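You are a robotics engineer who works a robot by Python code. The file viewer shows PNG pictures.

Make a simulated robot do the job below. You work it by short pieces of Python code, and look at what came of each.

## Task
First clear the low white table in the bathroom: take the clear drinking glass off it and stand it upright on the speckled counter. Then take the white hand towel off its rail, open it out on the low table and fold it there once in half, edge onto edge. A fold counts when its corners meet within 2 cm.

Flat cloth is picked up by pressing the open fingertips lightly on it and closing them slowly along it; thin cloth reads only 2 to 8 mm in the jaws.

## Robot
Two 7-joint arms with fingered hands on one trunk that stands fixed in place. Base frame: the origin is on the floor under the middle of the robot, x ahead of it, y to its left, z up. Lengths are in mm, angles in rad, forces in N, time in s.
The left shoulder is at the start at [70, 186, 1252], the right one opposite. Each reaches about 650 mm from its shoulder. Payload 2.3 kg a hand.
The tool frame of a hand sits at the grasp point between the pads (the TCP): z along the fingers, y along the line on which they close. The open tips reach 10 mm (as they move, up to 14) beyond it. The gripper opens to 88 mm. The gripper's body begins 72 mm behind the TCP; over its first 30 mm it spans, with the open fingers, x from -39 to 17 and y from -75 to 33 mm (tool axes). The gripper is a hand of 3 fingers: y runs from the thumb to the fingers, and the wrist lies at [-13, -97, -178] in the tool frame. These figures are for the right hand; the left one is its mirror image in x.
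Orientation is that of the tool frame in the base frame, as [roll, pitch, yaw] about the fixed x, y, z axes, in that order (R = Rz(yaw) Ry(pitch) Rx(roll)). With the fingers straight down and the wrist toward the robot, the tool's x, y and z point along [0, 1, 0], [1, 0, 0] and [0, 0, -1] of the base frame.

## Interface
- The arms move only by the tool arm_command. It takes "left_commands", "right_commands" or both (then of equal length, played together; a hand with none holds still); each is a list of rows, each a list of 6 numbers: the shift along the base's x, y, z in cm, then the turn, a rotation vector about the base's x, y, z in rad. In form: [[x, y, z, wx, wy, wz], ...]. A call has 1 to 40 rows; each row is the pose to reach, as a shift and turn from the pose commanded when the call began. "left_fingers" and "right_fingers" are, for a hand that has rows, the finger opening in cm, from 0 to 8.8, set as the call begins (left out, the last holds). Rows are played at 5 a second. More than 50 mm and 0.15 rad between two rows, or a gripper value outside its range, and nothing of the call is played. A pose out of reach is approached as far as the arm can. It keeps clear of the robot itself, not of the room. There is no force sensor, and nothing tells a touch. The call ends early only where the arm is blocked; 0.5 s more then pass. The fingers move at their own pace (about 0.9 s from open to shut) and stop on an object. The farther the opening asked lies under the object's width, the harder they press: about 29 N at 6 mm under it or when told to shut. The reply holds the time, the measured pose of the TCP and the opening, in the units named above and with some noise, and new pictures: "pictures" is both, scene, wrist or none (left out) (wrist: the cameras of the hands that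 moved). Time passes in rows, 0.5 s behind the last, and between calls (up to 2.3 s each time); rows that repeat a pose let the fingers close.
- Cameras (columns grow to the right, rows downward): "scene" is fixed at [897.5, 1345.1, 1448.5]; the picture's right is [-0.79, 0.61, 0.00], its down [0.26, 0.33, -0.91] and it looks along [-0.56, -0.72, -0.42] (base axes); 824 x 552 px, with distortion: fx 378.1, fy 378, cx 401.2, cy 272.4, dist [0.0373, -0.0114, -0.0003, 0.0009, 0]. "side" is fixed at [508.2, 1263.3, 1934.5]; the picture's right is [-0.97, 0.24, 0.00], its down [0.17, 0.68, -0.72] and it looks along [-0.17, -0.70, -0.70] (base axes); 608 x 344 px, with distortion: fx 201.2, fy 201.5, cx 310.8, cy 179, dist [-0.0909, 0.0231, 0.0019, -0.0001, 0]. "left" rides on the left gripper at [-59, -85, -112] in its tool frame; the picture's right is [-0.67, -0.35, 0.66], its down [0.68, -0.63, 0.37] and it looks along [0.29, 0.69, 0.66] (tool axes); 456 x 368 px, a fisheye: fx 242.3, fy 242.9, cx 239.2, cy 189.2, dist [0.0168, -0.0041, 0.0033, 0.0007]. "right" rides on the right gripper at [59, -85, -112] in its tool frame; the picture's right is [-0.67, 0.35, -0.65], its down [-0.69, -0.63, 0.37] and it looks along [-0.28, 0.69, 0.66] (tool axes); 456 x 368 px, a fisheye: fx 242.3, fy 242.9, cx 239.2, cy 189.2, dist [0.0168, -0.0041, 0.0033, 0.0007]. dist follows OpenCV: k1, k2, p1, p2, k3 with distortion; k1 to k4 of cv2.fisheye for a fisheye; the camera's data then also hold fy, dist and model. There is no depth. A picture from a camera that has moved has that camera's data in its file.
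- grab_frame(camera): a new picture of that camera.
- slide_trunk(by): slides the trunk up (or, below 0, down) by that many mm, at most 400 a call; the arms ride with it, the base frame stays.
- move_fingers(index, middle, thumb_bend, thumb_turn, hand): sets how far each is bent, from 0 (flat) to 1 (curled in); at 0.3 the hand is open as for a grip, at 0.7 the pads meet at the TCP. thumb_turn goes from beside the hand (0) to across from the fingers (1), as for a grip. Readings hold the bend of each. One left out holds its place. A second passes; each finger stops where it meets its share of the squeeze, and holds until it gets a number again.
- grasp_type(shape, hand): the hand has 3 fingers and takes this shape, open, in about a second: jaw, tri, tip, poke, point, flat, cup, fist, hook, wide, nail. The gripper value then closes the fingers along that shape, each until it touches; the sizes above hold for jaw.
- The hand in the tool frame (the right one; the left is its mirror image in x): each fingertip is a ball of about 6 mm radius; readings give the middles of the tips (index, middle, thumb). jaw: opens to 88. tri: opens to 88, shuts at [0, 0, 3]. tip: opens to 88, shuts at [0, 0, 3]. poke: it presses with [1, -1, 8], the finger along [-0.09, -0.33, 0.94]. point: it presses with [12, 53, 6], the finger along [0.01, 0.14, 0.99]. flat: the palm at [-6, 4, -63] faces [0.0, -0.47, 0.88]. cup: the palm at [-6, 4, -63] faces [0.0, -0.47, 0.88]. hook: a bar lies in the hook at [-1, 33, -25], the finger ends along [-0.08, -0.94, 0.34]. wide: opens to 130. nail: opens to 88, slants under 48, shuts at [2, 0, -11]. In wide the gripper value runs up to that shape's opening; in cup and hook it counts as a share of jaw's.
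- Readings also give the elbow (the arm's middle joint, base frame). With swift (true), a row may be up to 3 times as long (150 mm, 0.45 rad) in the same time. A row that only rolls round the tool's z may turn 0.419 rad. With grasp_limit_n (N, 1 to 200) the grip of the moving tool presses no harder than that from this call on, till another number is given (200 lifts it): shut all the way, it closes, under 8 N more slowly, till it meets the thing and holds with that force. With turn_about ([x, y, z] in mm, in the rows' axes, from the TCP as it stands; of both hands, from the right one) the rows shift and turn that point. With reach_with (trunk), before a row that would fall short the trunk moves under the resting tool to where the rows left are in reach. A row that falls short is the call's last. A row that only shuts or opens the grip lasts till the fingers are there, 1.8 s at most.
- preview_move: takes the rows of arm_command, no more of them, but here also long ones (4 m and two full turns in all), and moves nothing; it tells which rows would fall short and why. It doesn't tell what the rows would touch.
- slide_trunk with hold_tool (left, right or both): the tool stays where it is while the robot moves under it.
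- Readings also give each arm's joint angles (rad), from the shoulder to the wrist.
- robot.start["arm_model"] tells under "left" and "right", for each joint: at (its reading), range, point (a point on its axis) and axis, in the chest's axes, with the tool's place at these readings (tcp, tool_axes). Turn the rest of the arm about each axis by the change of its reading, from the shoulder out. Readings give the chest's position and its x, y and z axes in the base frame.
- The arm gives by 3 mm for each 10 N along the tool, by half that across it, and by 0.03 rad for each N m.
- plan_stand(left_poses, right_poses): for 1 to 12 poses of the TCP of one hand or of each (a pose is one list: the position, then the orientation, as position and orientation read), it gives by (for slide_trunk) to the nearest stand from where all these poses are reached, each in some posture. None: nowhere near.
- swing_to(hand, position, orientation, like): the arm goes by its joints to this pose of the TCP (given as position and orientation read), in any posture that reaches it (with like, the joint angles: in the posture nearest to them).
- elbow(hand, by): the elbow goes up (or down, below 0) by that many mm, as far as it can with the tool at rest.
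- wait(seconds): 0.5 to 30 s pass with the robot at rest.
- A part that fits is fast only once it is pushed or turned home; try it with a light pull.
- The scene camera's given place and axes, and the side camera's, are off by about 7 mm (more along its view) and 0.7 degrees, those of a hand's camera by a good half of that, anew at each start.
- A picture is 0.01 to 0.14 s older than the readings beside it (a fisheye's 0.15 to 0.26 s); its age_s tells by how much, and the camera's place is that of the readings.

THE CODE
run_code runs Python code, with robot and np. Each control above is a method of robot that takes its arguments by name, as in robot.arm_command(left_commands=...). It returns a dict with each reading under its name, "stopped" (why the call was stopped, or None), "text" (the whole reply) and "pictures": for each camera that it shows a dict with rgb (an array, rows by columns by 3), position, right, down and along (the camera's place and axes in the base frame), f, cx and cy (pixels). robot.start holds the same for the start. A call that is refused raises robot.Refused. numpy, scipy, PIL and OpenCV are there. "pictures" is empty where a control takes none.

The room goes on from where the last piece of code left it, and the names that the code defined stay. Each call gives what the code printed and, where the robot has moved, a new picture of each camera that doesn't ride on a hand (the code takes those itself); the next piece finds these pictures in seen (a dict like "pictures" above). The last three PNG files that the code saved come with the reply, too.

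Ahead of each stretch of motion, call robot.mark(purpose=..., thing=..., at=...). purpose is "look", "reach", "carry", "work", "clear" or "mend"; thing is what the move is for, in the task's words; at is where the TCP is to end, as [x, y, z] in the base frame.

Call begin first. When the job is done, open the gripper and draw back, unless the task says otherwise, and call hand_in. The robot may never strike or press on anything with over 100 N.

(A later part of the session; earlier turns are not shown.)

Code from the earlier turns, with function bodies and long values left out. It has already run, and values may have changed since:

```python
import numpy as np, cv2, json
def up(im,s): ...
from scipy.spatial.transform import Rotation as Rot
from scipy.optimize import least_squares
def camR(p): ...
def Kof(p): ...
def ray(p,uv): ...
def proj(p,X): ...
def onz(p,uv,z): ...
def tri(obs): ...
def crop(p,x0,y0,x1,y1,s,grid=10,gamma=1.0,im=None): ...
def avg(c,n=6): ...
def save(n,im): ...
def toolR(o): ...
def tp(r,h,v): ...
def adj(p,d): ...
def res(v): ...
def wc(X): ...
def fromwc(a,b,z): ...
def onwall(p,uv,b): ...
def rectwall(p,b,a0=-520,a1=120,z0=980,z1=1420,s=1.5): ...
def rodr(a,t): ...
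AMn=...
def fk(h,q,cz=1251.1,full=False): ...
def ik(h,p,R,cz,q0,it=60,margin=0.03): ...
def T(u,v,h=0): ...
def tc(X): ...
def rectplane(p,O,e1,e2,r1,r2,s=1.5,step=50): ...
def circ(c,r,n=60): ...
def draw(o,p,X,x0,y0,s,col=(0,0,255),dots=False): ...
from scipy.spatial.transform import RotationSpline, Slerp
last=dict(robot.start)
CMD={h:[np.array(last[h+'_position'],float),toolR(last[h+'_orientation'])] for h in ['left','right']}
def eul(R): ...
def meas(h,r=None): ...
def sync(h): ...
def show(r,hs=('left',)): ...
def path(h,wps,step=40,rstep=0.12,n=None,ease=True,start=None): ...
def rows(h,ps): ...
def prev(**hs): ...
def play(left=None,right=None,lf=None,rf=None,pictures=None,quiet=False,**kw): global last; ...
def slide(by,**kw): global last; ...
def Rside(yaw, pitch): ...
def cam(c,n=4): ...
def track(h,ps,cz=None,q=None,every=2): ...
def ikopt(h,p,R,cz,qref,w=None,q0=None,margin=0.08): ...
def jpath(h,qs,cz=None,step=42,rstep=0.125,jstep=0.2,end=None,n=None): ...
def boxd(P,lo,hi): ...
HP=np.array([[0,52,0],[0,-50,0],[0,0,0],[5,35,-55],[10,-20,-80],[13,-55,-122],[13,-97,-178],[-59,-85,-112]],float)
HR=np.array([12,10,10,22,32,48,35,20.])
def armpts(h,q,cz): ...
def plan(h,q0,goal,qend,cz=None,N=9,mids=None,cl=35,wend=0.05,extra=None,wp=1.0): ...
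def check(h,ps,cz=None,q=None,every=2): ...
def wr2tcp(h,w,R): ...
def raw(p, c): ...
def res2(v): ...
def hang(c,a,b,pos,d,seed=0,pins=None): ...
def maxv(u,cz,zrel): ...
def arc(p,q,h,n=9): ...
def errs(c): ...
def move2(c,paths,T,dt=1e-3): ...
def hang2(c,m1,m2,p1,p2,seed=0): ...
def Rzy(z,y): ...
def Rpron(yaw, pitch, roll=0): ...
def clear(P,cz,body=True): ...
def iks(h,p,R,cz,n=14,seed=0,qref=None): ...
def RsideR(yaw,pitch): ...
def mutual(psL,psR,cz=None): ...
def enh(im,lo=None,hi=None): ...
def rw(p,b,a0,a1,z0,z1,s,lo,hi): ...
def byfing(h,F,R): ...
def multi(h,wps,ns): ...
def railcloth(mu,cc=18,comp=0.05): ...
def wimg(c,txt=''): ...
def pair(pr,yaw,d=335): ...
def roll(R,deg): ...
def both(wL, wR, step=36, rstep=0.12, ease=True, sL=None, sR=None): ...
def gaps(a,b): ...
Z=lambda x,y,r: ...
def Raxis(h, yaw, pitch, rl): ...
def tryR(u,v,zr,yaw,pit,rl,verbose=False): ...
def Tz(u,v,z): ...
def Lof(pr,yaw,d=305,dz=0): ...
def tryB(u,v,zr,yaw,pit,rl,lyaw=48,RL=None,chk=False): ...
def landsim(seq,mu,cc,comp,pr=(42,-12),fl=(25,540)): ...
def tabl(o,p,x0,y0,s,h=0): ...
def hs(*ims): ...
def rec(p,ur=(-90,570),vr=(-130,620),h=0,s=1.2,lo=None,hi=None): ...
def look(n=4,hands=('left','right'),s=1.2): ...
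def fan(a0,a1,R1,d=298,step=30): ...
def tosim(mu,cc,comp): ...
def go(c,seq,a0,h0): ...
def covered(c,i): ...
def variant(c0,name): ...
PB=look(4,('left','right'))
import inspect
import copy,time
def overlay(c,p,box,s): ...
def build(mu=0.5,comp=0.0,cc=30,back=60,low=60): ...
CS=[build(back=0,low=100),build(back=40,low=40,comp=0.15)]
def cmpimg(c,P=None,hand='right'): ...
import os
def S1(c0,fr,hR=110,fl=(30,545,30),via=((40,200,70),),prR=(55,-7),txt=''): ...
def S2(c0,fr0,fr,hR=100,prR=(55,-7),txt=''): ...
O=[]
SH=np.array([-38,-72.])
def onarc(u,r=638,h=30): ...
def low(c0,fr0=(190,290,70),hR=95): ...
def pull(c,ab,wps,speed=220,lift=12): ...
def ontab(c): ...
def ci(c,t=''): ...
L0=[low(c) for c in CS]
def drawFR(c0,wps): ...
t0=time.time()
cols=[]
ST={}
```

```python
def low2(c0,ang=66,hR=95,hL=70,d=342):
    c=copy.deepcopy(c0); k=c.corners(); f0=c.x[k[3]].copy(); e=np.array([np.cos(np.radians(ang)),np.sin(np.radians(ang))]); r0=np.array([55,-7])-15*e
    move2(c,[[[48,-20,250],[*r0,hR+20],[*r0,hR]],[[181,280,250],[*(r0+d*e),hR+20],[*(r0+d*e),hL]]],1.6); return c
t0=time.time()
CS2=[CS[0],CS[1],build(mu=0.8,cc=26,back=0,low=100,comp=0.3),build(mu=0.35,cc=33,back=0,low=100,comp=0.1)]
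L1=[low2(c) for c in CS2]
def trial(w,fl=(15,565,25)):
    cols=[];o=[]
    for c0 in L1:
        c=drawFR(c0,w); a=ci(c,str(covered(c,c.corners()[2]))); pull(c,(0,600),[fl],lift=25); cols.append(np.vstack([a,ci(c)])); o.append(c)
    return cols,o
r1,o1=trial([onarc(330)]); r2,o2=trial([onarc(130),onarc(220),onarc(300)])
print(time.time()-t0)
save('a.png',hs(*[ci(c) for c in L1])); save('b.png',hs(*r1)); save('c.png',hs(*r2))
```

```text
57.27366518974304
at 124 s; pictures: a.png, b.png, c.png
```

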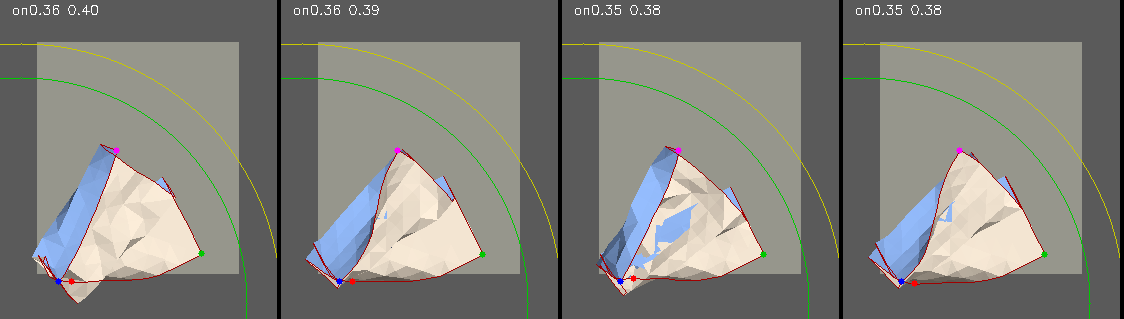

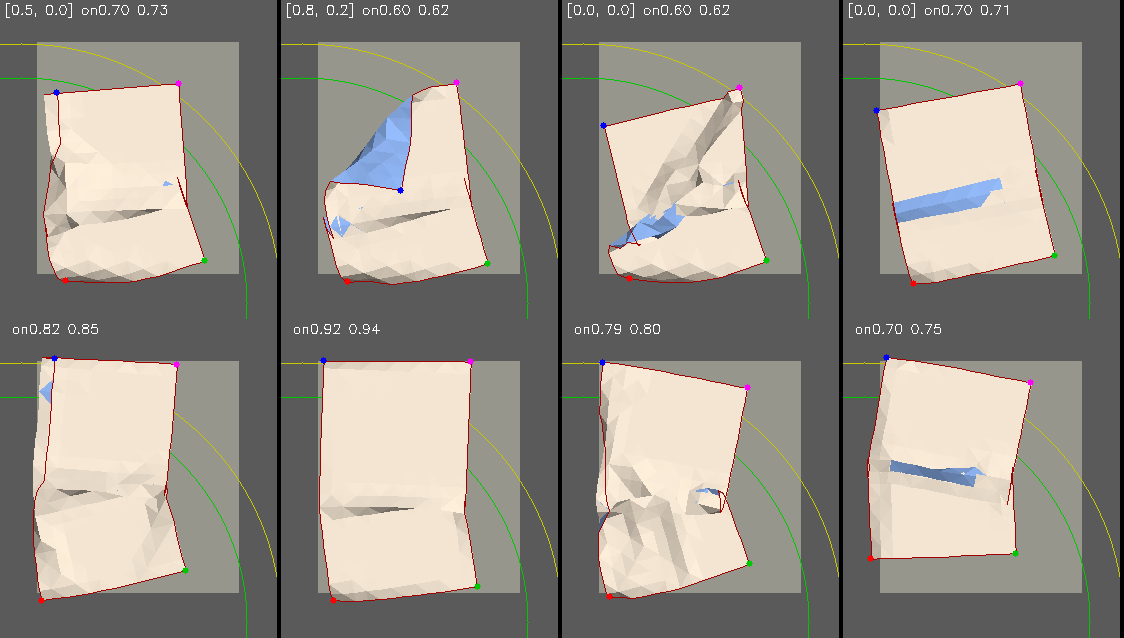

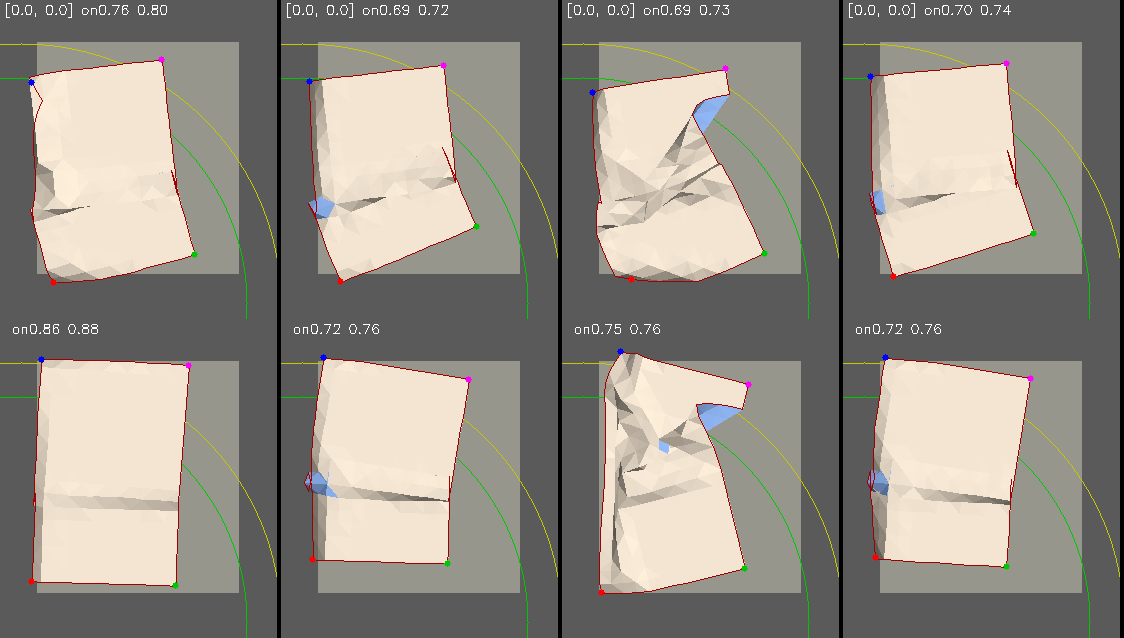

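```python
import os; print(os.cpu_count(), len(os.sched_getaffinity(0)))
def low3(c0,ang,hL,hR=95,d=340):
    c=copy.deepcopy(c0); k=c.corners(); PL=[];PR=[]
    for t in (.3,.6,.8,1):
        a=np.radians(66+(ang-66)*t); e=np.array([np.cos(a),np.sin(a)]); hr=284+(hR-284)*t; hl=283+(hL-283)*t; r0=np.array([55,-7])-15*e
        PR.append([*r0,hr]); PL.append([*(r0+np.sqrt(d*d-(hl-hr)**2)*e),hl])
    move2(c,[PR,PL],1.6); return c
def full(c0,ang,hL,w,fl=(15,565,25)):
    c=low3(c0,ang,hL); a=c.img(sc=0.3,txt='%d %d'%(ang,hL)); p=c.x[c.corners()[3]]
    c=drawFR(c,[[(p[0]+w[0][0])/2,(p[1]+w[0][1])/2,max(90,hL*0.8)]]+w); b=c.img(sc=0.3,txt=str(covered(c,c.corners()[2]))); s1=copy.deepcopy(c); pull(c,(0,600),[fl],lift=25)
    return np.vstack([a,b,c.img(sc=0.3)]),s1,c
t0=time.time()
W1=[onarc(170,h=40),onarc(230),onarc(290)]
RES={(a,h):[full(c,a,h,W1) for c in CS2] for a,h in [(85,70),(72,190)]}
print(time.time()-t0)
save('a.png',hs(*[r[0] for k in RES for r in RES[k]]))
```

```text
2 2
62.95640730857849
at 124 s; pictures: a.png
```

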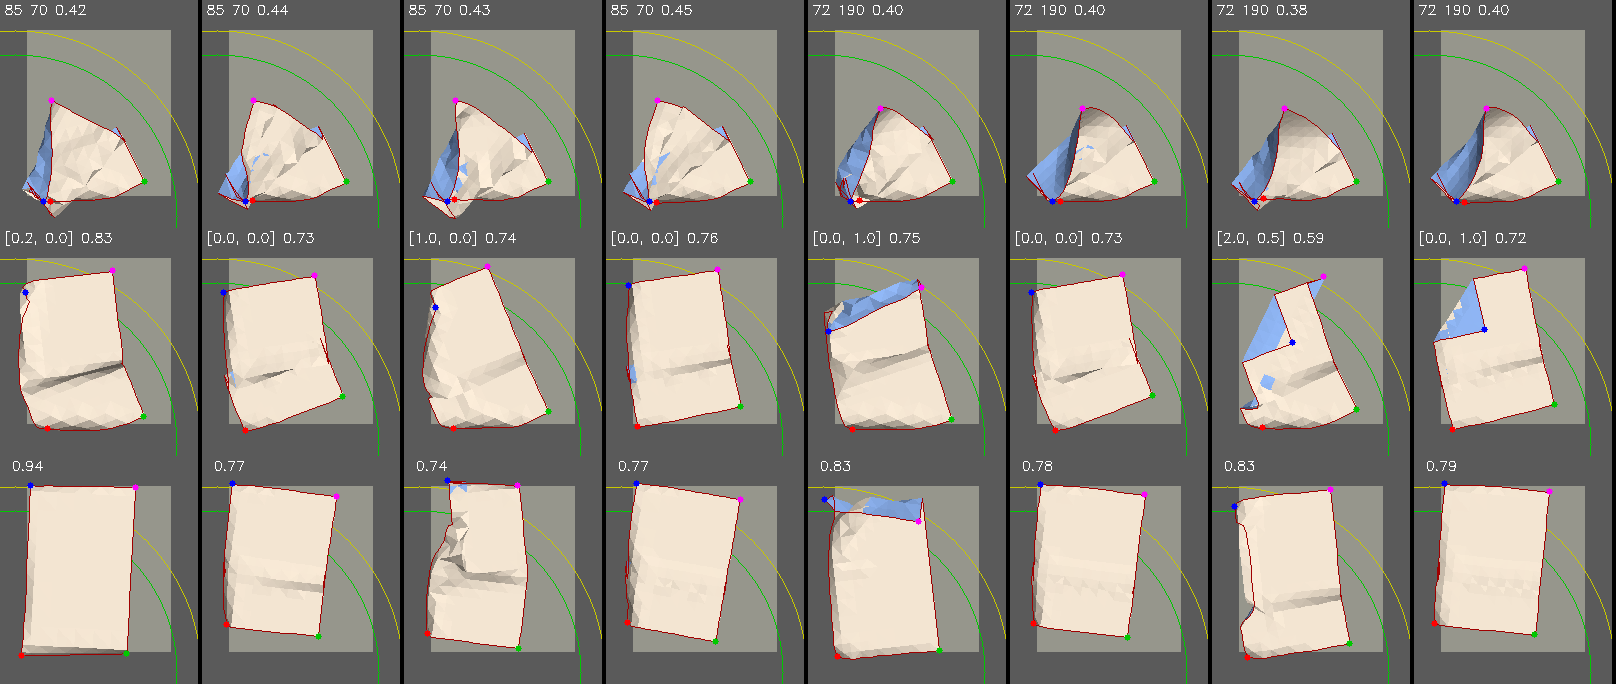

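```python
cz=last['chest position'][2]; print(cz, fk('left',np.array(last['left_joint angles']),cz,True)[2][[1,3,5]].round(0))
pr=CMD['right'][0]
def Lf(a,dz=0,d=302): # table fan angle
    return Lof(pr,a+34.7,np.sqrt(d*d-dz*dz),dz)
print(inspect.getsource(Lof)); print(tc(Lf(83)))
v=np.array([-13,97,178.]); R=CMD['left'][1]; w=R@v; print('axis yaw',np.degrees(np.arctan2(w[1],w[0])),'pitch',np.degrees(np.arcsin(-w[2]/203)))
for R1 in [Rside(30,70),Raxis('left',95,50,0),Raxis('left',105,45,0),Raxis('left',100,35,0),Raxis('left',110,55,10),Raxis('left',110,55,-20)]:
    ps=path('left',[(Lf(83,-20),R1)],step=25); print('--',Rot.from_matrix(R1@R.T).magnitude().round(2)); track('left',ps,every=99)
```

```text
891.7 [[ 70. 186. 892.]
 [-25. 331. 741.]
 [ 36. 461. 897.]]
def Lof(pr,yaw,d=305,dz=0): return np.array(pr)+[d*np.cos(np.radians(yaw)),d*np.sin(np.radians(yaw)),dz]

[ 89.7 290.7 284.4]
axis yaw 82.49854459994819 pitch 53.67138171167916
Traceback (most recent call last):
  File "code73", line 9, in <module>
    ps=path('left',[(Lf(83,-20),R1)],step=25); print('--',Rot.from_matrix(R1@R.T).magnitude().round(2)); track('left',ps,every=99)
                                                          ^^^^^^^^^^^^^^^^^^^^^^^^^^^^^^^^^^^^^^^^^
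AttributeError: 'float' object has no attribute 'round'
at 124 s; pictures: none, as the robot has not moved
```

```python
for R1 in [Rside(30,70),Raxis('left',95,50,0),Raxis('left',105,45,0),Raxis('left',100,35,0),Raxis('left',110,55,10),Raxis('left',110,55,-20),Raxis('left',110,55,30)]:
    ps=path('left',[(Lf(83,-20),R1)],step=25); print('--',round(Rot.from_matrix(R1@R.T).magnitude(),2), R1[:,1].round(2).tolist()); track('left',ps,every=99)
print(R[:,1].round(2).tolist())
def radyaw(p): return np.degrees(np.arctan2(p[1]-186,p[0]-70))
def onr(u,r=615,h=40): x=onarc(u,r,h); return T(*x)
for cz_ in (700,660,620):
  for pit in (18,25,32):
    rr=440*0.99; hh=40; zw=448+hh+203*np.sin(np.radians(pit)); print(cz_,pit,round(np.sqrt(rr**2-(cz_-zw)**2)+203*np.cos(np.radians(pit))),end=' | ')
  print()
```

```text
-- 0.01 [-0.5, 0.87, 0.0]
1 [ 44. 582. 729.] [2.7, 2.54, 1.75, 1.95, -2.83, -1.87, 0.82] e 3 0.02 elb [ -8. 335. 735.] wr [ 29. 467. 897.] d 285
6 [-31. 558. 712.] [2.77, 2.54, 2.14, 1.85, -2.83, -1.92, 0.36] e 16 0.09 elb [ -4. 332. 731.] wr [-62. 456. 893.] d 301
-- 0.61 [-0.09, 0.98, 0.2]
1 [ 46. 582. 730.] [2.68, 2.54, 1.73, 1.96, -2.83, -1.86, 0.8] e 3 0.01 elb [-11. 335. 736.] wr [ 33. 467. 897.] d 284
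7 [-31. 558. 712.] [2.77, 2.54, 2.06, 1.9, -2.83, -1.86, -0.14] e 24 0.14 elb [ -4. 333. 731.] wr [-44. 456. 900.] d 293
-- 0.55 [-0.25, 0.93, 0.28]
1 [ 46. 582. 730.] [2.66, 2.54, 1.72, 1.96, -2.83, -1.86, 0.84] e 3 0.02 elb [-14. 335. 738.] wr [ 36. 467. 897.] d 283
7 [-31. 558. 712.] [2.39, 2.54, 1.76, 1.9, -2.83, -1.84, 0.52] e 39 0.19 elb [-52. 335. 766.] wr [ 25. 475. 906.] d 293
-- 0.67 [-0.16, 0.88, 0.45]
1 [ 47. 583. 730.] [2.66, 2.54, 1.71, 1.97, -2.83, -1.85, 0.84] e 4 0.02 elb [-13. 335. 738.] wr [ 37. 466. 897.] d 283
8 [-31. 558. 712.] [2.94, 2.54, 2.21, 1.99, -2.83, -1.76, -0.35] e 45 0.26 elb [ 21. 332. 721.] wr [-68. 429. 887.] d 279
-- 0.34 [-0.48, 0.87, 0.11]
1 [ 44. 582. 729.] [2.66, 2.54, 1.72, 1.96, -2.83, -1.87, 0.85] e 2 0.01 elb [-14. 335. 738.] wr [ 35. 467. 897.] d 284
6 [-31. 558. 712.] [2.4, 2.54, 1.77, 1.86, -2.83, -1.93, 0.72] e 21 0.10 elb [-51. 335. 765.] wr [ 18. 481. 903.] d 300
-- 0.77 [-0.04, 1.0, 0.08]
1 [ 47. 583. 730.] [2.67, 2.54, 1.72, 1.96, -2.83, -1.86, 0.81] e 1 0.01 elb [-12. 335. 737.] wr [ 35. 467. 897.] d 283
8 [-31. 558. 712.] [2.48, 2.54, 1.79, 1.87, -2.83, -1.88, 0.14] e 20 0.10 elb [-41. 335. 756.] wr [ 14. 479. 903.] d 298
-- 0.32 [-0.72, 0.69, 0.05]
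1 [ 44. 582. 729.] [2.65, 2.54, 1.72, 1.96, -2.83, -1.87, 0.89] e 3 0.01 elb [-15. 335. 739.] wr [ 35. 467. 897.] d 283
6 [-31. 558. 712.] [2.38, 2.54, 1.76, 1.86, -2.83, -1.98, 1.08] e 22 0.10 elb [-54. 335. 768.] wr [ 20. 482. 902.] d 301
[-0.5, 0.87, -0.01]
700 18 602 | 700 25 601 | 700 32 595 | 
660 18 615 | 660 25 611 | 660 32 603 | 
620 18 623 | 620 25 617 | 620 32 607 |
at 124 s; pictures: none, as the robot has not moved
```

```python
def selfm(h,p,R,cz,q,sg,n=60,ds=0.12,lim=True):
    out=[]; q=np.array(q,float); d0=None; m=AMn[h]
    for i in range(n):
        pp,RR,P,A=fk(h,q,cz,True); J=np.vstack([np.cross(A,pp-P).T/200,A.T]); d=np.linalg.svd(J)[2][-1]
        if d0 is None: d*=sg*np.sign(fk(h,q+d*0.01,cz,True)[2][3][2]-P[3][2])
        elif d@d0<0: d=-d
        d0=d; q=q+d*ds
        for _ in range(4):
            pp,RR,P,A=fk(h,q,cz,True); J=np.vstack([np.cross(A,pp-P).T/200,A.T]); q=q+np.linalg.pinv(J)@np.r_[(p-pp)/200,Rot.from_matrix(R@RR.T).as_rotvec()]
        out.append((q.copy(),P[3].copy()))
    return out
q=np.array(last['left_joint angles']); p,R=fk('left',q,cz)
for sg in (1,-1):
    print('dir',sg)
    for qq,e in selfm('left',p,R,cz,q,sg)[::4]: print(np.round(qq,2).tolist(),e.round(0))
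print(AMn['left']['rng'].tolist())
for R1 in [Rside(30,70),Raxis('left',100,45,0),Raxis('left',110,55,30),Raxis('left',90,40,0)]:
    print('--'); 
    for s in iks('left',Lf(83,-20),R1,cz,n=30): print(s.round(2).tolist(),fk('left',s,cz,True)[2][3].round(0))
```

```text
dir 1
[2.52, 2.57, 1.71, 1.99, -2.7, -1.81, 1.02] [-37. 329. 747.]
[2.2, 2.6, 1.68, 1.99, -2.49, -1.66, 1.27] [-80. 323. 785.]
[1.88, 2.63, 1.64, 1.99, -2.32, -1.46, 1.49] [-109.  319.  836.]
[1.54, 2.64, 1.59, 1.99, -2.19, -1.21, 1.69] [-119.  316.  897.]
[1.21, 2.64, 1.54, 1.99, -2.09, -0.95, 1.88] [-107.  317.  958.]
[0.88, 2.62, 1.49, 1.99, -2.06, -0.68, 2.09] [ -75.  320. 1010.]
[0.58, 2.6, 1.45, 1.99, -2.13, -0.43, 2.35] [ -32.  324. 1044.]
[0.37, 2.57, 1.44, 2.0, -2.33, -0.28, 2.69] [   2.  328. 1059.]
[0.25, 2.56, 1.43, 2.0, -2.62, -0.21, 3.05] [  23.  331. 1064.]
[0.16, 2.55, 1.42, 2.0, -2.93, -0.18, 3.41] [  38.  333. 1066.]
[0.09, 2.54, 1.42, 2.0, -3.24, -0.18, 3.76] [  50.  334. 1067.]
[0.02, 2.53, 1.42, 2.0, -3.55, -0.2, 4.12] [  64.  336. 1066.]
[-0.09, 2.52, 1.42, 2.0, -3.85, -0.25, 4.48] [  82.  338. 1064.]
[-0.27, 2.49, 1.42, 2.0, -4.09, -0.36, 4.83] [ 111.  342. 1056.]
[-0.55, 2.46, 1.43, 2.0, -4.21, -0.57, 5.11] [ 153.  348. 1033.]
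dir -1
[2.67, 2.55, 1.72, 2.0, -2.81, -1.86, 0.88] [-13. 333. 735.]
[2.97, 2.51, 1.73, 2.0, -3.05, -1.92, 0.61] [ 38. 339. 723.]
[3.27, 2.47, 1.72, 2.0, -3.3, -1.91, 0.33] [ 89. 345. 727.]
[3.59, 2.44, 1.7, 2.0, -3.53, -1.84, 0.07] [137. 351. 746.]
[3.92, 2.41, 1.66, 2.0, -3.74, -1.71, -0.18] [178. 356. 780.]
[4.27, 2.39, 1.62, 2.0, -3.91, -1.54, -0.39] [208. 358. 826.]
[4.63, 2.39, 1.56, 2.0, -4.04, -1.33, -0.58] [221. 359. 880.]
[4.99, 2.4, 1.51, 2.0, -4.14, -1.1, -0.76] [217. 357. 936.]
[5.35, 2.42, 1.46, 2.0, -4.21, -0.85, -0.94] [195. 354. 988.]
[5.7, 2.46, 1.43, 2.0, -4.22, -0.6, -1.14] [ 157.  348. 1030.]
[5.99, 2.49, 1.42, 2.0, -4.11, -0.38, -1.42] [ 115.  342. 1054.]
[6.18, 2.51, 1.42, 2.0, -3.88, -0.25, -1.77] [  84.  338. 1063.]
[6.29, 2.53, 1.42, 2.0, -3.58, -0.2, -2.13] [  65.  336. 1066.]
[6.37, 2.54, 1.42, 2.0, -3.27, -0.18, -2.49] [  51.  334. 1067.]
[6.44, 2.55, 1.42, 2.0, -2.96, -0.18, -2.84] [  39.  333. 1066.]
[[-1.15192, 2.96706], [-0.40143, 2.56563], [-2.56563, 2.56563], [0.03491, 2.51327], [-2.86234, 2.86234], [-2.00713, 2.00713], [-3.00197, 3.00197]]
--
[0.24, 2.49, 1.03, 2.0, -0.87, 0.38, 1.2] [  18.  341. 1053.]
[1.29, 1.04, -1.35, 2.0, -0.75, 1.51, 2.32] [162. 394. 860.]
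[1.12, 1.01, -1.28, 2.0, 2.45, -1.57, -0.75] [160. 392. 841.]
[-0.95, 0.25, -1.33, 2.0, 0.75, 1.5, -2.13] [-109.  264.  771.]
[-0.21, 2.29, 1.06, 2.0, 2.11, -0.72, -1.49] [  88.  371. 1027.]
[-0.74, 0.31, -1.23, 2.0, -2.52, -1.65, 0.83] [-77. 276. 740.]
--
[0.23, 2.48, 1.17, 2.18, -0.11, 0.67, -0.03] [  22.  343. 1053.]
[1.55, 0.87, -1.39, 2.18, -0.53, 1.23, 1.58] [201. 375. 885.]
[0.86, 0.73, -1.2, 2.18, 2.75, -1.46, -1.08] [184. 354. 784.]
[-1.07, 0.2, -1.55, 2.18, 0.47, 1.36, -2.32] [-123.  253.  787.]
[-0.75, 0.22, -1.42, 2.18, -2.78, -1.5, 0.51] [-80. 259. 734.]
--
[0.03, 2.47, 1.29, 2.04, 0.41, 0.26, 0.27] [  58.  345. 1058.]
[1.29, 0.82, -1.44, 2.04, 2.21, -1.2, -0.48] [204. 368. 850.]
[2.89, 0.73, -1.83, 2.04, -0.43, 0.26, 1.27] [ 104.  355. 1044.]
[2.0, 0.84, -1.63, 2.04, -1.02, 0.77, 2.32] [194. 371. 950.]
[-0.99, 0.39, -1.47, 2.04, 0.49, 1.77, -1.8] [-100.  294.  782.]
[-0.72, 2.34, 1.4, 2.04, 2.19, -0.51, -1.11] [ 161.  366. 1002.]
[-0.81, 0.41, -1.42, 2.04, -2.78, -1.85, 1.18] [-77. 298. 756.]
[0.01, 2.47, 1.29, 2.04, -2.78, -0.25, -2.81] [  61.  346. 1057.]
--
[0.35, 2.47, 1.01, 2.19, -0.44, 0.84, 0.04] [   1.  343. 1045.]
[1.29, 0.94, -1.2, 2.19, -0.33, 1.52, 1.5] [181. 384. 852.]
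[-0.37, 0.21, -1.2, 2.19, -2.74, -1.45, -0.05] [-17. 255. 690.]
[-1.07, 0.06, -1.55, 2.19, 0.53, 1.09, -2.49] [-129.  223.  783.]
[1.39, 0.96, -1.25, 2.19, 2.78, -1.5, -1.7] [180. 386. 864.]
[-0.37, 2.2, 1.19, 2.19, 2.61, -1.12, -2.46] [ 105.  383. 1006.]
at 124 s; pictures: none, as the robot has not moved
```

```python
def iksoft(h,p,R,cz,q0,margin=0.1,wr=3,wq=0.3):
    m=AMn[h]; lo=m['rng'][:,0]+margin; hi=m['rng'][:,1]-margin
    def f(q):
        pp,RR=fk(h,q,cz); return np.r_[(pp-p)/1,Rot.from_matrix(RR@R.T).as_rotvec()*wr,wq*(q-q0)]
    s=least_squares(f,np.clip(q0,lo+1e-3,hi-1e-3),bounds=(lo,hi)); return s.x,fk(h,s.x,cz)[1]
def desc(R,h='left'):
    w=R@np.array([-13 if h=='left' else 13,97,178.]); y=R[:,1]; z=R[:,2]
    return 'axis yaw %.0f pitch %.0f | z yaw %.0f pitch %.0f | y yaw %.0f up %.0f'%(np.degrees(np.arctan2(w[1],w[0])),np.degrees(np.arcsin(-w[2]/203.1)),np.degrees(np.arctan2(z[1],z[0])),np.degrees(np.arcsin(-z[2])),np.degrees(np.arctan2(y[1],y[0])),np.degrees(np.arcsin(y[2])))
q=np.array(last['left_joint angles'])
for ang in (76,83):
  for dz in (0,-30,-60):
    for Rr in (Rside(30,70),Raxis('left',105,45,0)):
        qq,R1=iksoft('left',Lf(ang,dz),Rr,cz,q); print(ang,dz,qq.round(2).tolist(),desc(R1),'dev %.2f'%Rot.from_matrix(R1@Rr.T).magnitude())
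```

```text
76 0 [2.2, 2.47, 1.87, 1.67, -2.43, -1.91, 0.92] axis yaw 86 pitch 71 | z yaw -28 pitch 75 | y yaw 120 up -13 dev 0.31
76 0 [1.66, 2.47, 1.51, 2.0, -2.55, -1.74, 1.34] axis yaw 127 pitch 47 | z yaw 162 pitch 70 | y yaw 112 up 14 dev 0.26
76 -30 [2.31, 2.47, 1.79, 1.6, -2.52, -1.91, 0.87] axis yaw 87 pitch 74 | z yaw -39 pitch 73 | y yaw 121 up -16 dev 0.37
76 -30 [1.04, 2.47, 1.35, 2.12, -2.53, -1.25, 1.98] axis yaw 115 pitch 43 | z yaw 137 pitch 69 | y yaw 108 up 18 dev 0.13
76 -60 [0.66, 2.47, 1.2, 1.99, -2.56, -0.48, 2.7] axis yaw 92 pitch 55 | z yaw 35 pitch 75 | y yaw 122 up 1 dev 0.10
76 -60 [1.2, 2.47, 1.2, 2.1, -2.66, -1.23, 1.98] axis yaw 111 pitch 44 | z yaw 132 pitch 71 | y yaw 107 up 17 dev 0.08
83 0 [1.97, 2.47, 1.92, 1.45, -2.22, -1.91, 0.85] axis yaw 83 pitch 81 | z yaw -54 pitch 68 | y yaw 121 up -22 dev 0.49
83 0 [0.21, 2.47, 1.36, 2.27, -2.76, -0.99, 2.81] axis yaw 114 pitch 35 | z yaw 130 pitch 62 | y yaw 108 up 26 dev 0.22
83 -30 [2.11, 2.47, 1.86, 1.41, -2.32, -1.91, 0.78] axis yaw 73 pitch 83 | z yaw -56 pitch 66 | y yaw 121 up -24 dev 0.53
83 -30 [0.53, 2.47, 1.25, 2.21, -2.76, -0.96, 2.56] axis yaw 112 pitch 41 | z yaw 130 pitch 68 | y yaw 107 up 21 dev 0.12
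83 -60 [2.26, 2.47, 1.84, 1.34, -2.42, -1.91, 0.67] axis yaw 36 pitch 85 | z yaw -56 pitch 62 | y yaw 120 up -28 dev 0.58
83 -60 [0.87, 2.47, 1.13, 2.16, -2.76, -1.05, 2.33] axis yaw 112 pitch 43 | z yaw 132 pitch 70 | y yaw 107 up 18 dev 0.09
at 124 s; pictures: none, as the robot has not moved
```

```python
for yw,pt,rl in [(120,48,0),(127,50,0),(135,50,10),(135,55,20),(127,45,10)]:
    R1=Raxis('left',yw,pt,rl); pe=Lf(82,-25)
    ps=path('left',[(Lf(72,-12),Slerp([0,1],Rot.from_matrix([CMD['left'][1],R1]))(0.55).as_matrix()),(pe,R1)],step=25)
    print('==',yw,pt,rl,desc(R1)); qe=track('left',ps,every=99); r=robot.preview_move(left_commands=rows('left',ps)); print(r['text'][:200])
    sm=selfm('left',pe,R1,cz,qe,1,n=28); print('  q2 max %.2f'%max(a[1] for a,b in sm),[(a.round(2).tolist(),b.round(0).tolist()) for a,b in sm[9::9]])
```

```text
== 120 48 0 axis yaw 120 pitch 48 | z yaw 137 pitch 76 | y yaw 120 up 13
1 [ 48. 585. 729.] [2.62, 2.54, 1.68, 1.96, -2.83, -1.85, 0.9] e 1 0.01 elb [-19. 335. 741.] wr [ 43. 467. 895.] d 283
6 [-26. 560. 707.] [2.1, 2.54, 1.47, 1.96, -2.83, -1.88, 1.17] e 20 0.10 elb [-79. 335. 801.] wr [ 72. 469. 867.] d 284
left hand would fall short: row 3, 4, 5, 6 (row 3: joint 2, 5 at its end (1 is at the shoulder); short by 19.0 mm and 0.122 rad; another posture of the arm reaches the last pose; with reach_with the r
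  q2 max 2.71 [([1.3, 2.62, 1.39, 2.1, -2.43, -1.36, 1.81], [-112.0, 319.0, 937.0]), ([0.54, 2.49, 1.38, 2.1, -2.33, -0.87, 2.36], [-20.0, 342.0, 1035.0]), ([-0.13, 2.41, 1.46, 2.1, -2.59, -0.5, 3.05], [87.0, 355.0, 1047.0])]
== 127 50 0 axis yaw 127 pitch 50 | z yaw 147 pitch 78 | y yaw 127 up 11
1 [ 48. 585. 729.] [2.61, 2.54, 1.68, 1.97, -2.83, -1.86, 0.92] e 1 0.00 elb [-19. 335. 741.] wr [ 44. 467. 895.] d 283
6 [-26. 560. 707.] [2.12, 2.54, 1.48, 1.94, -2.83, -1.93, 1.22] e 12 0.06 elb [-77. 335. 798.] wr [ 69. 472. 868.] d 287
left hand would fall short: row 4 (row 4: joint 2, 5 at its end (1 is at the shoulder); short by 22.0 mm and 0.087 rad; another posture of the arm reaches the last pose; with reach_with the robot look
  q2 max 2.64 [([1.33, 2.56, 1.42, 2.03, -2.35, -1.47, 1.83], [-105.0, 330.0, 931.0]), ([0.55, 2.47, 1.43, 2.03, -2.13, -0.93, 2.28], [-19.0, 346.0, 1030.0]), ([-0.18, 2.41, 1.52, 2.03, -2.24, -0.42, 2.83], [97.0, 356.0, 1045.0])]
== 135 50 10 axis yaw 135 pitch 50 | z yaw 132 pitch 79 | y yaw 144 up 11
1 [ 50. 585. 730.] [2.62, 2.54, 1.67, 1.97, -2.83, -1.86, 0.96] e 1 0.00 elb [-19. 335. 741.] wr [ 45. 467. 895.] d 282
7 [-26. 560. 707.] [1.83, 2.54, 1.45, 1.96, -2.59, -1.89, 1.77] e 0 0.00 elb [-98. 335. 844.] wr [ 67. 468. 863.] d 283
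every row is in reach
left fingertips at the last pose, as now bent (base frame): [[-26.0, 568.0, 705.0], [-31.0, 552.0, 704.0], [-24.0, 559.0, 705.0]]
  q2 max 2.53 [([1.0, 2.45, 1.45, 1.96, -2.12, -1.37, 2.26], [-68.0, 349.0, 977.0]), ([0.2, 2.4, 1.53, 1.96, -1.86, -0.78, 2.55], [39.0, 357.0, 1042.0]), ([-0.59, 2.41, 1.63, 1.96, -1.8, -0.17, 2.9], [157.0, 356.0, 1019.0])]
== 135 55 20 axis yaw 135 pitch 55 | z yaw 96 pitch 81 | y yaw 153 up 5
1 [ 50. 585. 730.] [2.62, 2.54, 1.68, 1.97, -2.83, -1.86, 0.97] e 0 0.00 elb [-18. 335. 741.] wr [ 44. 467. 895.] d 282
7 [-26. 560. 707.] [1.84, 2.54, 1.51, 1.91, -2.5, -1.9, 1.87] e 0 0.00 elb [-98. 335. 843.] wr [ 57. 478. 874.] d 293
every row is in reach
left fingertips at the last pose, as now bent (base frame): [[-27.0, 568.0, 705.0], [-29.0, 551.0, 703.0], [-23.0, 559.0, 705.0]]
  q2 max 2.53 [([1.03, 2.48, 1.47, 1.91, -2.0, -1.34, 2.31], [-74.0, 344.0, 976.0]), ([0.24, 2.42, 1.49, 1.91, -1.68, -0.71, 2.51], [31.0, 354.0, 1044.0]), ([-0.43, 2.4, 1.55, 1.91, -1.15, -0.19, 2.32], [133.0, 358.0, 1031.0])]
== 127 45 10 axis yaw 127 pitch 45 | z yaw 125 pitch 74 | y yaw 136 up 16
1 [ 49. 585. 730.] [2.62, 2.54, 1.68, 1.97, -2.83, -1.85, 0.94] e 2 0.01 elb [-19. 335. 741.] wr [ 45. 467. 895.] d 282
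7 [-26. 560. 707.] [1.28, 2.54, 1.38, 2.08, -2.41, -1.51, 2.13] e 0 0.00 elb [-99. 335. 937.] wr [ 61. 445. 851.] d 263
left hand would fall short: row 3, 4, 5, 6, 7 (row 3: joint 2, 5 at its end (1 is at the shoulder); short by 14.0 mm and 0.105 rad; another posture of the arm reaches the last pose; with reach_with th
  q2 max 2.52 [([0.41, 2.42, 1.45, 2.08, -2.2, -0.95, 2.65], [6.0, 354.0, 1035.0]), ([-0.34, 2.39, 1.59, 2.08, -2.34, -0.48, 3.22], [121.0, 359.0, 1035.0]), ([-0.77, 2.41, 1.67, 2.08, -2.89, -0.3, 4.0], [179.0, 356.0, 1003.0])]
at 124 s; pictures: scene, side
```

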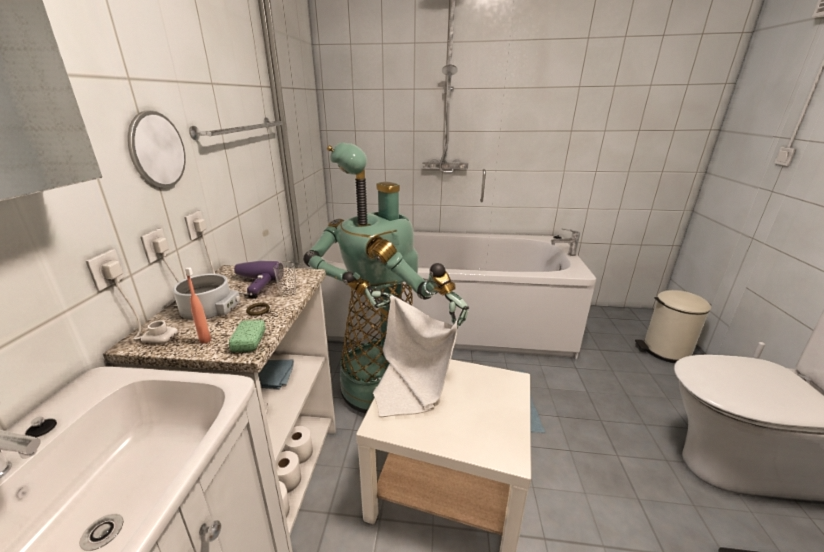

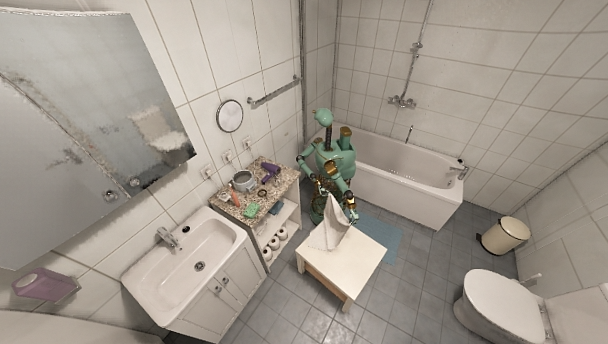

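```python
TOWEL=False
qr=np.array(last['right_joint angles'])
for c_ in (892,820,760,700):
    X,r,p,R=armpts('right',qr,c_); cl=clear(X,c_)-r; print(c_,tc(p).round(0),'min',cl.min().round(0),cl.argmin(),cl.round(0).astype(int).tolist())
print(HP.tolist(),HR.tolist()); print(fk('right',qr,700,True)[2][[1,3,5]].round(0))
X,r,p,R=armpts('right',qr,700); print(tc(X).round(0).tolist())
R1=Raxis('left',135,50,10); pe=Lf(82,-25)
psA=path('left',[(Lf(72,-12),Slerp([0,1],Rot.from_matrix([CMD['left'][1],R1]))(0.55).as_matrix()),(pe,R1)],step=25)
print([round(float(np.linalg.norm(p-pr))) for p,_ in psA], mutual(psA,[tuple(CMD['right'])]*len(psA)))
# model check: swing first, then lower
def low4(c0,ang=82,hR=95,hL=70,d=338):
    c=copy.deepcopy(c0); PL=[];PR=[]
    for t,hr,hl in ((.4,284,272),(1,284,259),(1,200,175),(1,hR,hL)):
        a=np.radians(66+(ang-66)*t); e=np.array([np.cos(a),np.sin(a)]); r0=np.array([55,-7])-15*e
        PR.append([*r0,hr]); PL.append([*(r0+np.sqrt(d*d-(hl-hr)**2)*e),hl])
    move2(c,[PR,PL],2.4); return c
L4=[low4(c) for c in CS2]; out=[]
for c in L4:
    c1=drawFR(c,[[160,420,90],onarc(230,630,45),onarc(320,630)]); out.append(np.vstack([ci(c),ci(c1)]))
save('a.png',hs(*out))
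```

```text
892 [ 51. -11. 286.] min 57.0 5 [182, 132, 157, 143, 95, 57, 59, 113, 98, 60]
820 [ 51. -11. 214.] min 57.0 5 [158, 132, 157, 143, 95, 57, 59, 113, 98, 60]
760 [ 51. -11. 154.] min 57.0 5 [98, 132, 145, 106, 95, 57, 59, 113, 98, 60]
700 [ 51. -11.  94.] min 38.0 0 [38, 129, 85, 57, 95, 57, 59, 113, 98, 60]
[[0.0, 52.0, 0.0], [0.0, -50.0, 0.0], [0.0, 0.0, 0.0], [5.0, 35.0, -55.0], [10.0, -20.0, -80.0], [13.0, -55.0, -122.0], [13.0, -97.0, -178.0], [-59.0, -85.0, -112.0]] [12.0, 10.0, 10.0, 22.0, 32.0, 48.0, 35.0, 20.0]
[[  70. -186.  700.]
 [ 265.  -84.  633.]
 [ 203.  116.  596.]]
[[75.0, -0.0, 50.0], [27.0, -22.0, 137.0], [51.0, -11.0, 94.0], [74.0, -58.0, 55.0], [49.0, -94.0, 96.0], [39.0, -143.0, 119.0], [30.0, -206.0, 148.0], [84.0, -132.0, 182.0], [-32.0, -406.0, 185.0], [-1.0, -306.0, 166.0]]
[300, 301, 301, 302, 302, 302, 302] [86, 101, 112, 122, 129, 141, 146]
at 124 s; pictures: a.png
```

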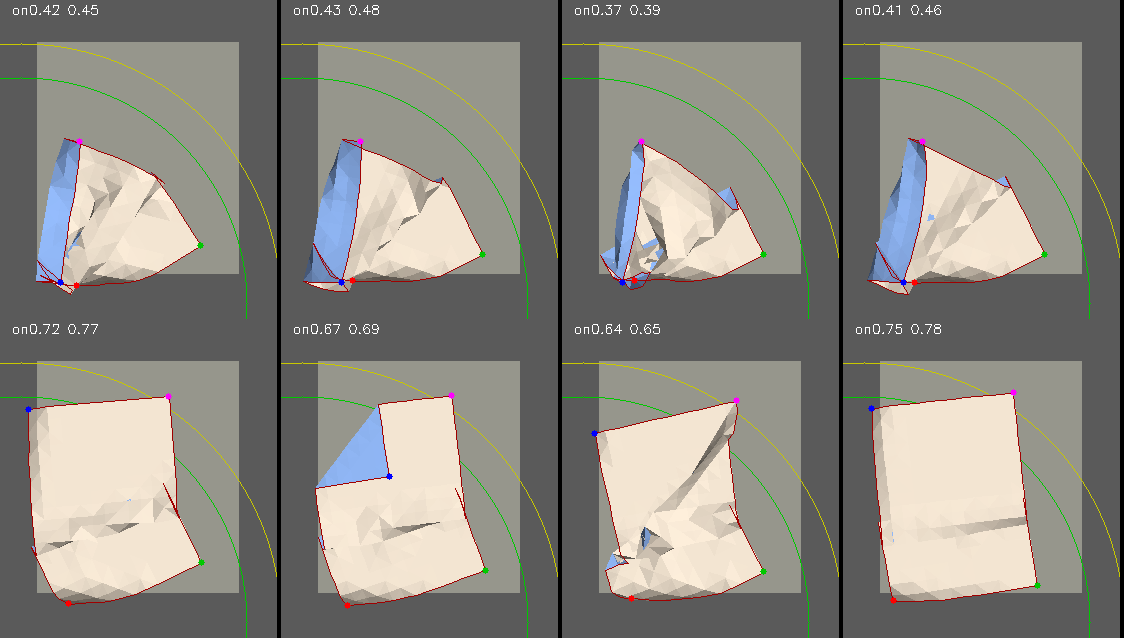

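```python
robot.mark(purpose='carry',thing='white hand towel',at=(Lf(82,-25)+[0,0,-125]).round().tolist())
slide(-125)
pr=CMD['right'][0]
R1=Raxis('left',135,50,10); pe=Lf(82,-25)
psA=path('left',[(Lf(72,-12),Slerp([0,1],Rot.from_matrix([CMD['left'][1],R1]))(0.55).as_matrix()),(pe,R1)],step=25)
r=prev(left=psA)
if 'every row is in reach' in r['text']: play(left=psA)
print(last['left_elbow'],last['left_joint angles'],last['chest position'])
PB=look(4)
```

```text
left p [ 53.4 583.5 606.7] err [ 0.3 -1.4  0.3] rot err 0.004 w 0.1 q [2.615, 2.56, 1.707, 1.995, -2.773, -1.838, 0.935] elbow [-23.0, 332.5, 615.7]
right p [110.4 291.  607.7] err [1.1 0.3 0.3] rot err 0.002 w 0.0 q [1.25, -0.363, 1.312, 1.545, -1.616, -0.29, 2.292] elbow [265.2, -84.3, 699.3]
t 126.0 chest [0.0, 3.8, 769.5] stopped None
every row is in reach
left fingertips at the last pose, as now bent (base frame): [[-25.0, 568.0, 580.0], [-30.0, 551.0, 579.0], [-23.0, 559.0, 580.0]]
left p [-24.5 559.7 581.7] err [ 1.4  0.1 -0.7] rot err 0.004 w 0.1 q [2.033, 2.567, 1.456, 1.986, -2.768, -1.97, 1.604] elbow [-89.8, 330.3, 685.1]
t 128.0 chest [0.7, 3.3, 768.8] stopped None
[-89.8, 330.3, 685.1] [2.033, 2.567, 1.456, 1.986, -2.768, -1.97, 1.604] [0.7, 3.3, 768.8]
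at 129 s; pictures: scene, side, a.png, b.png
```

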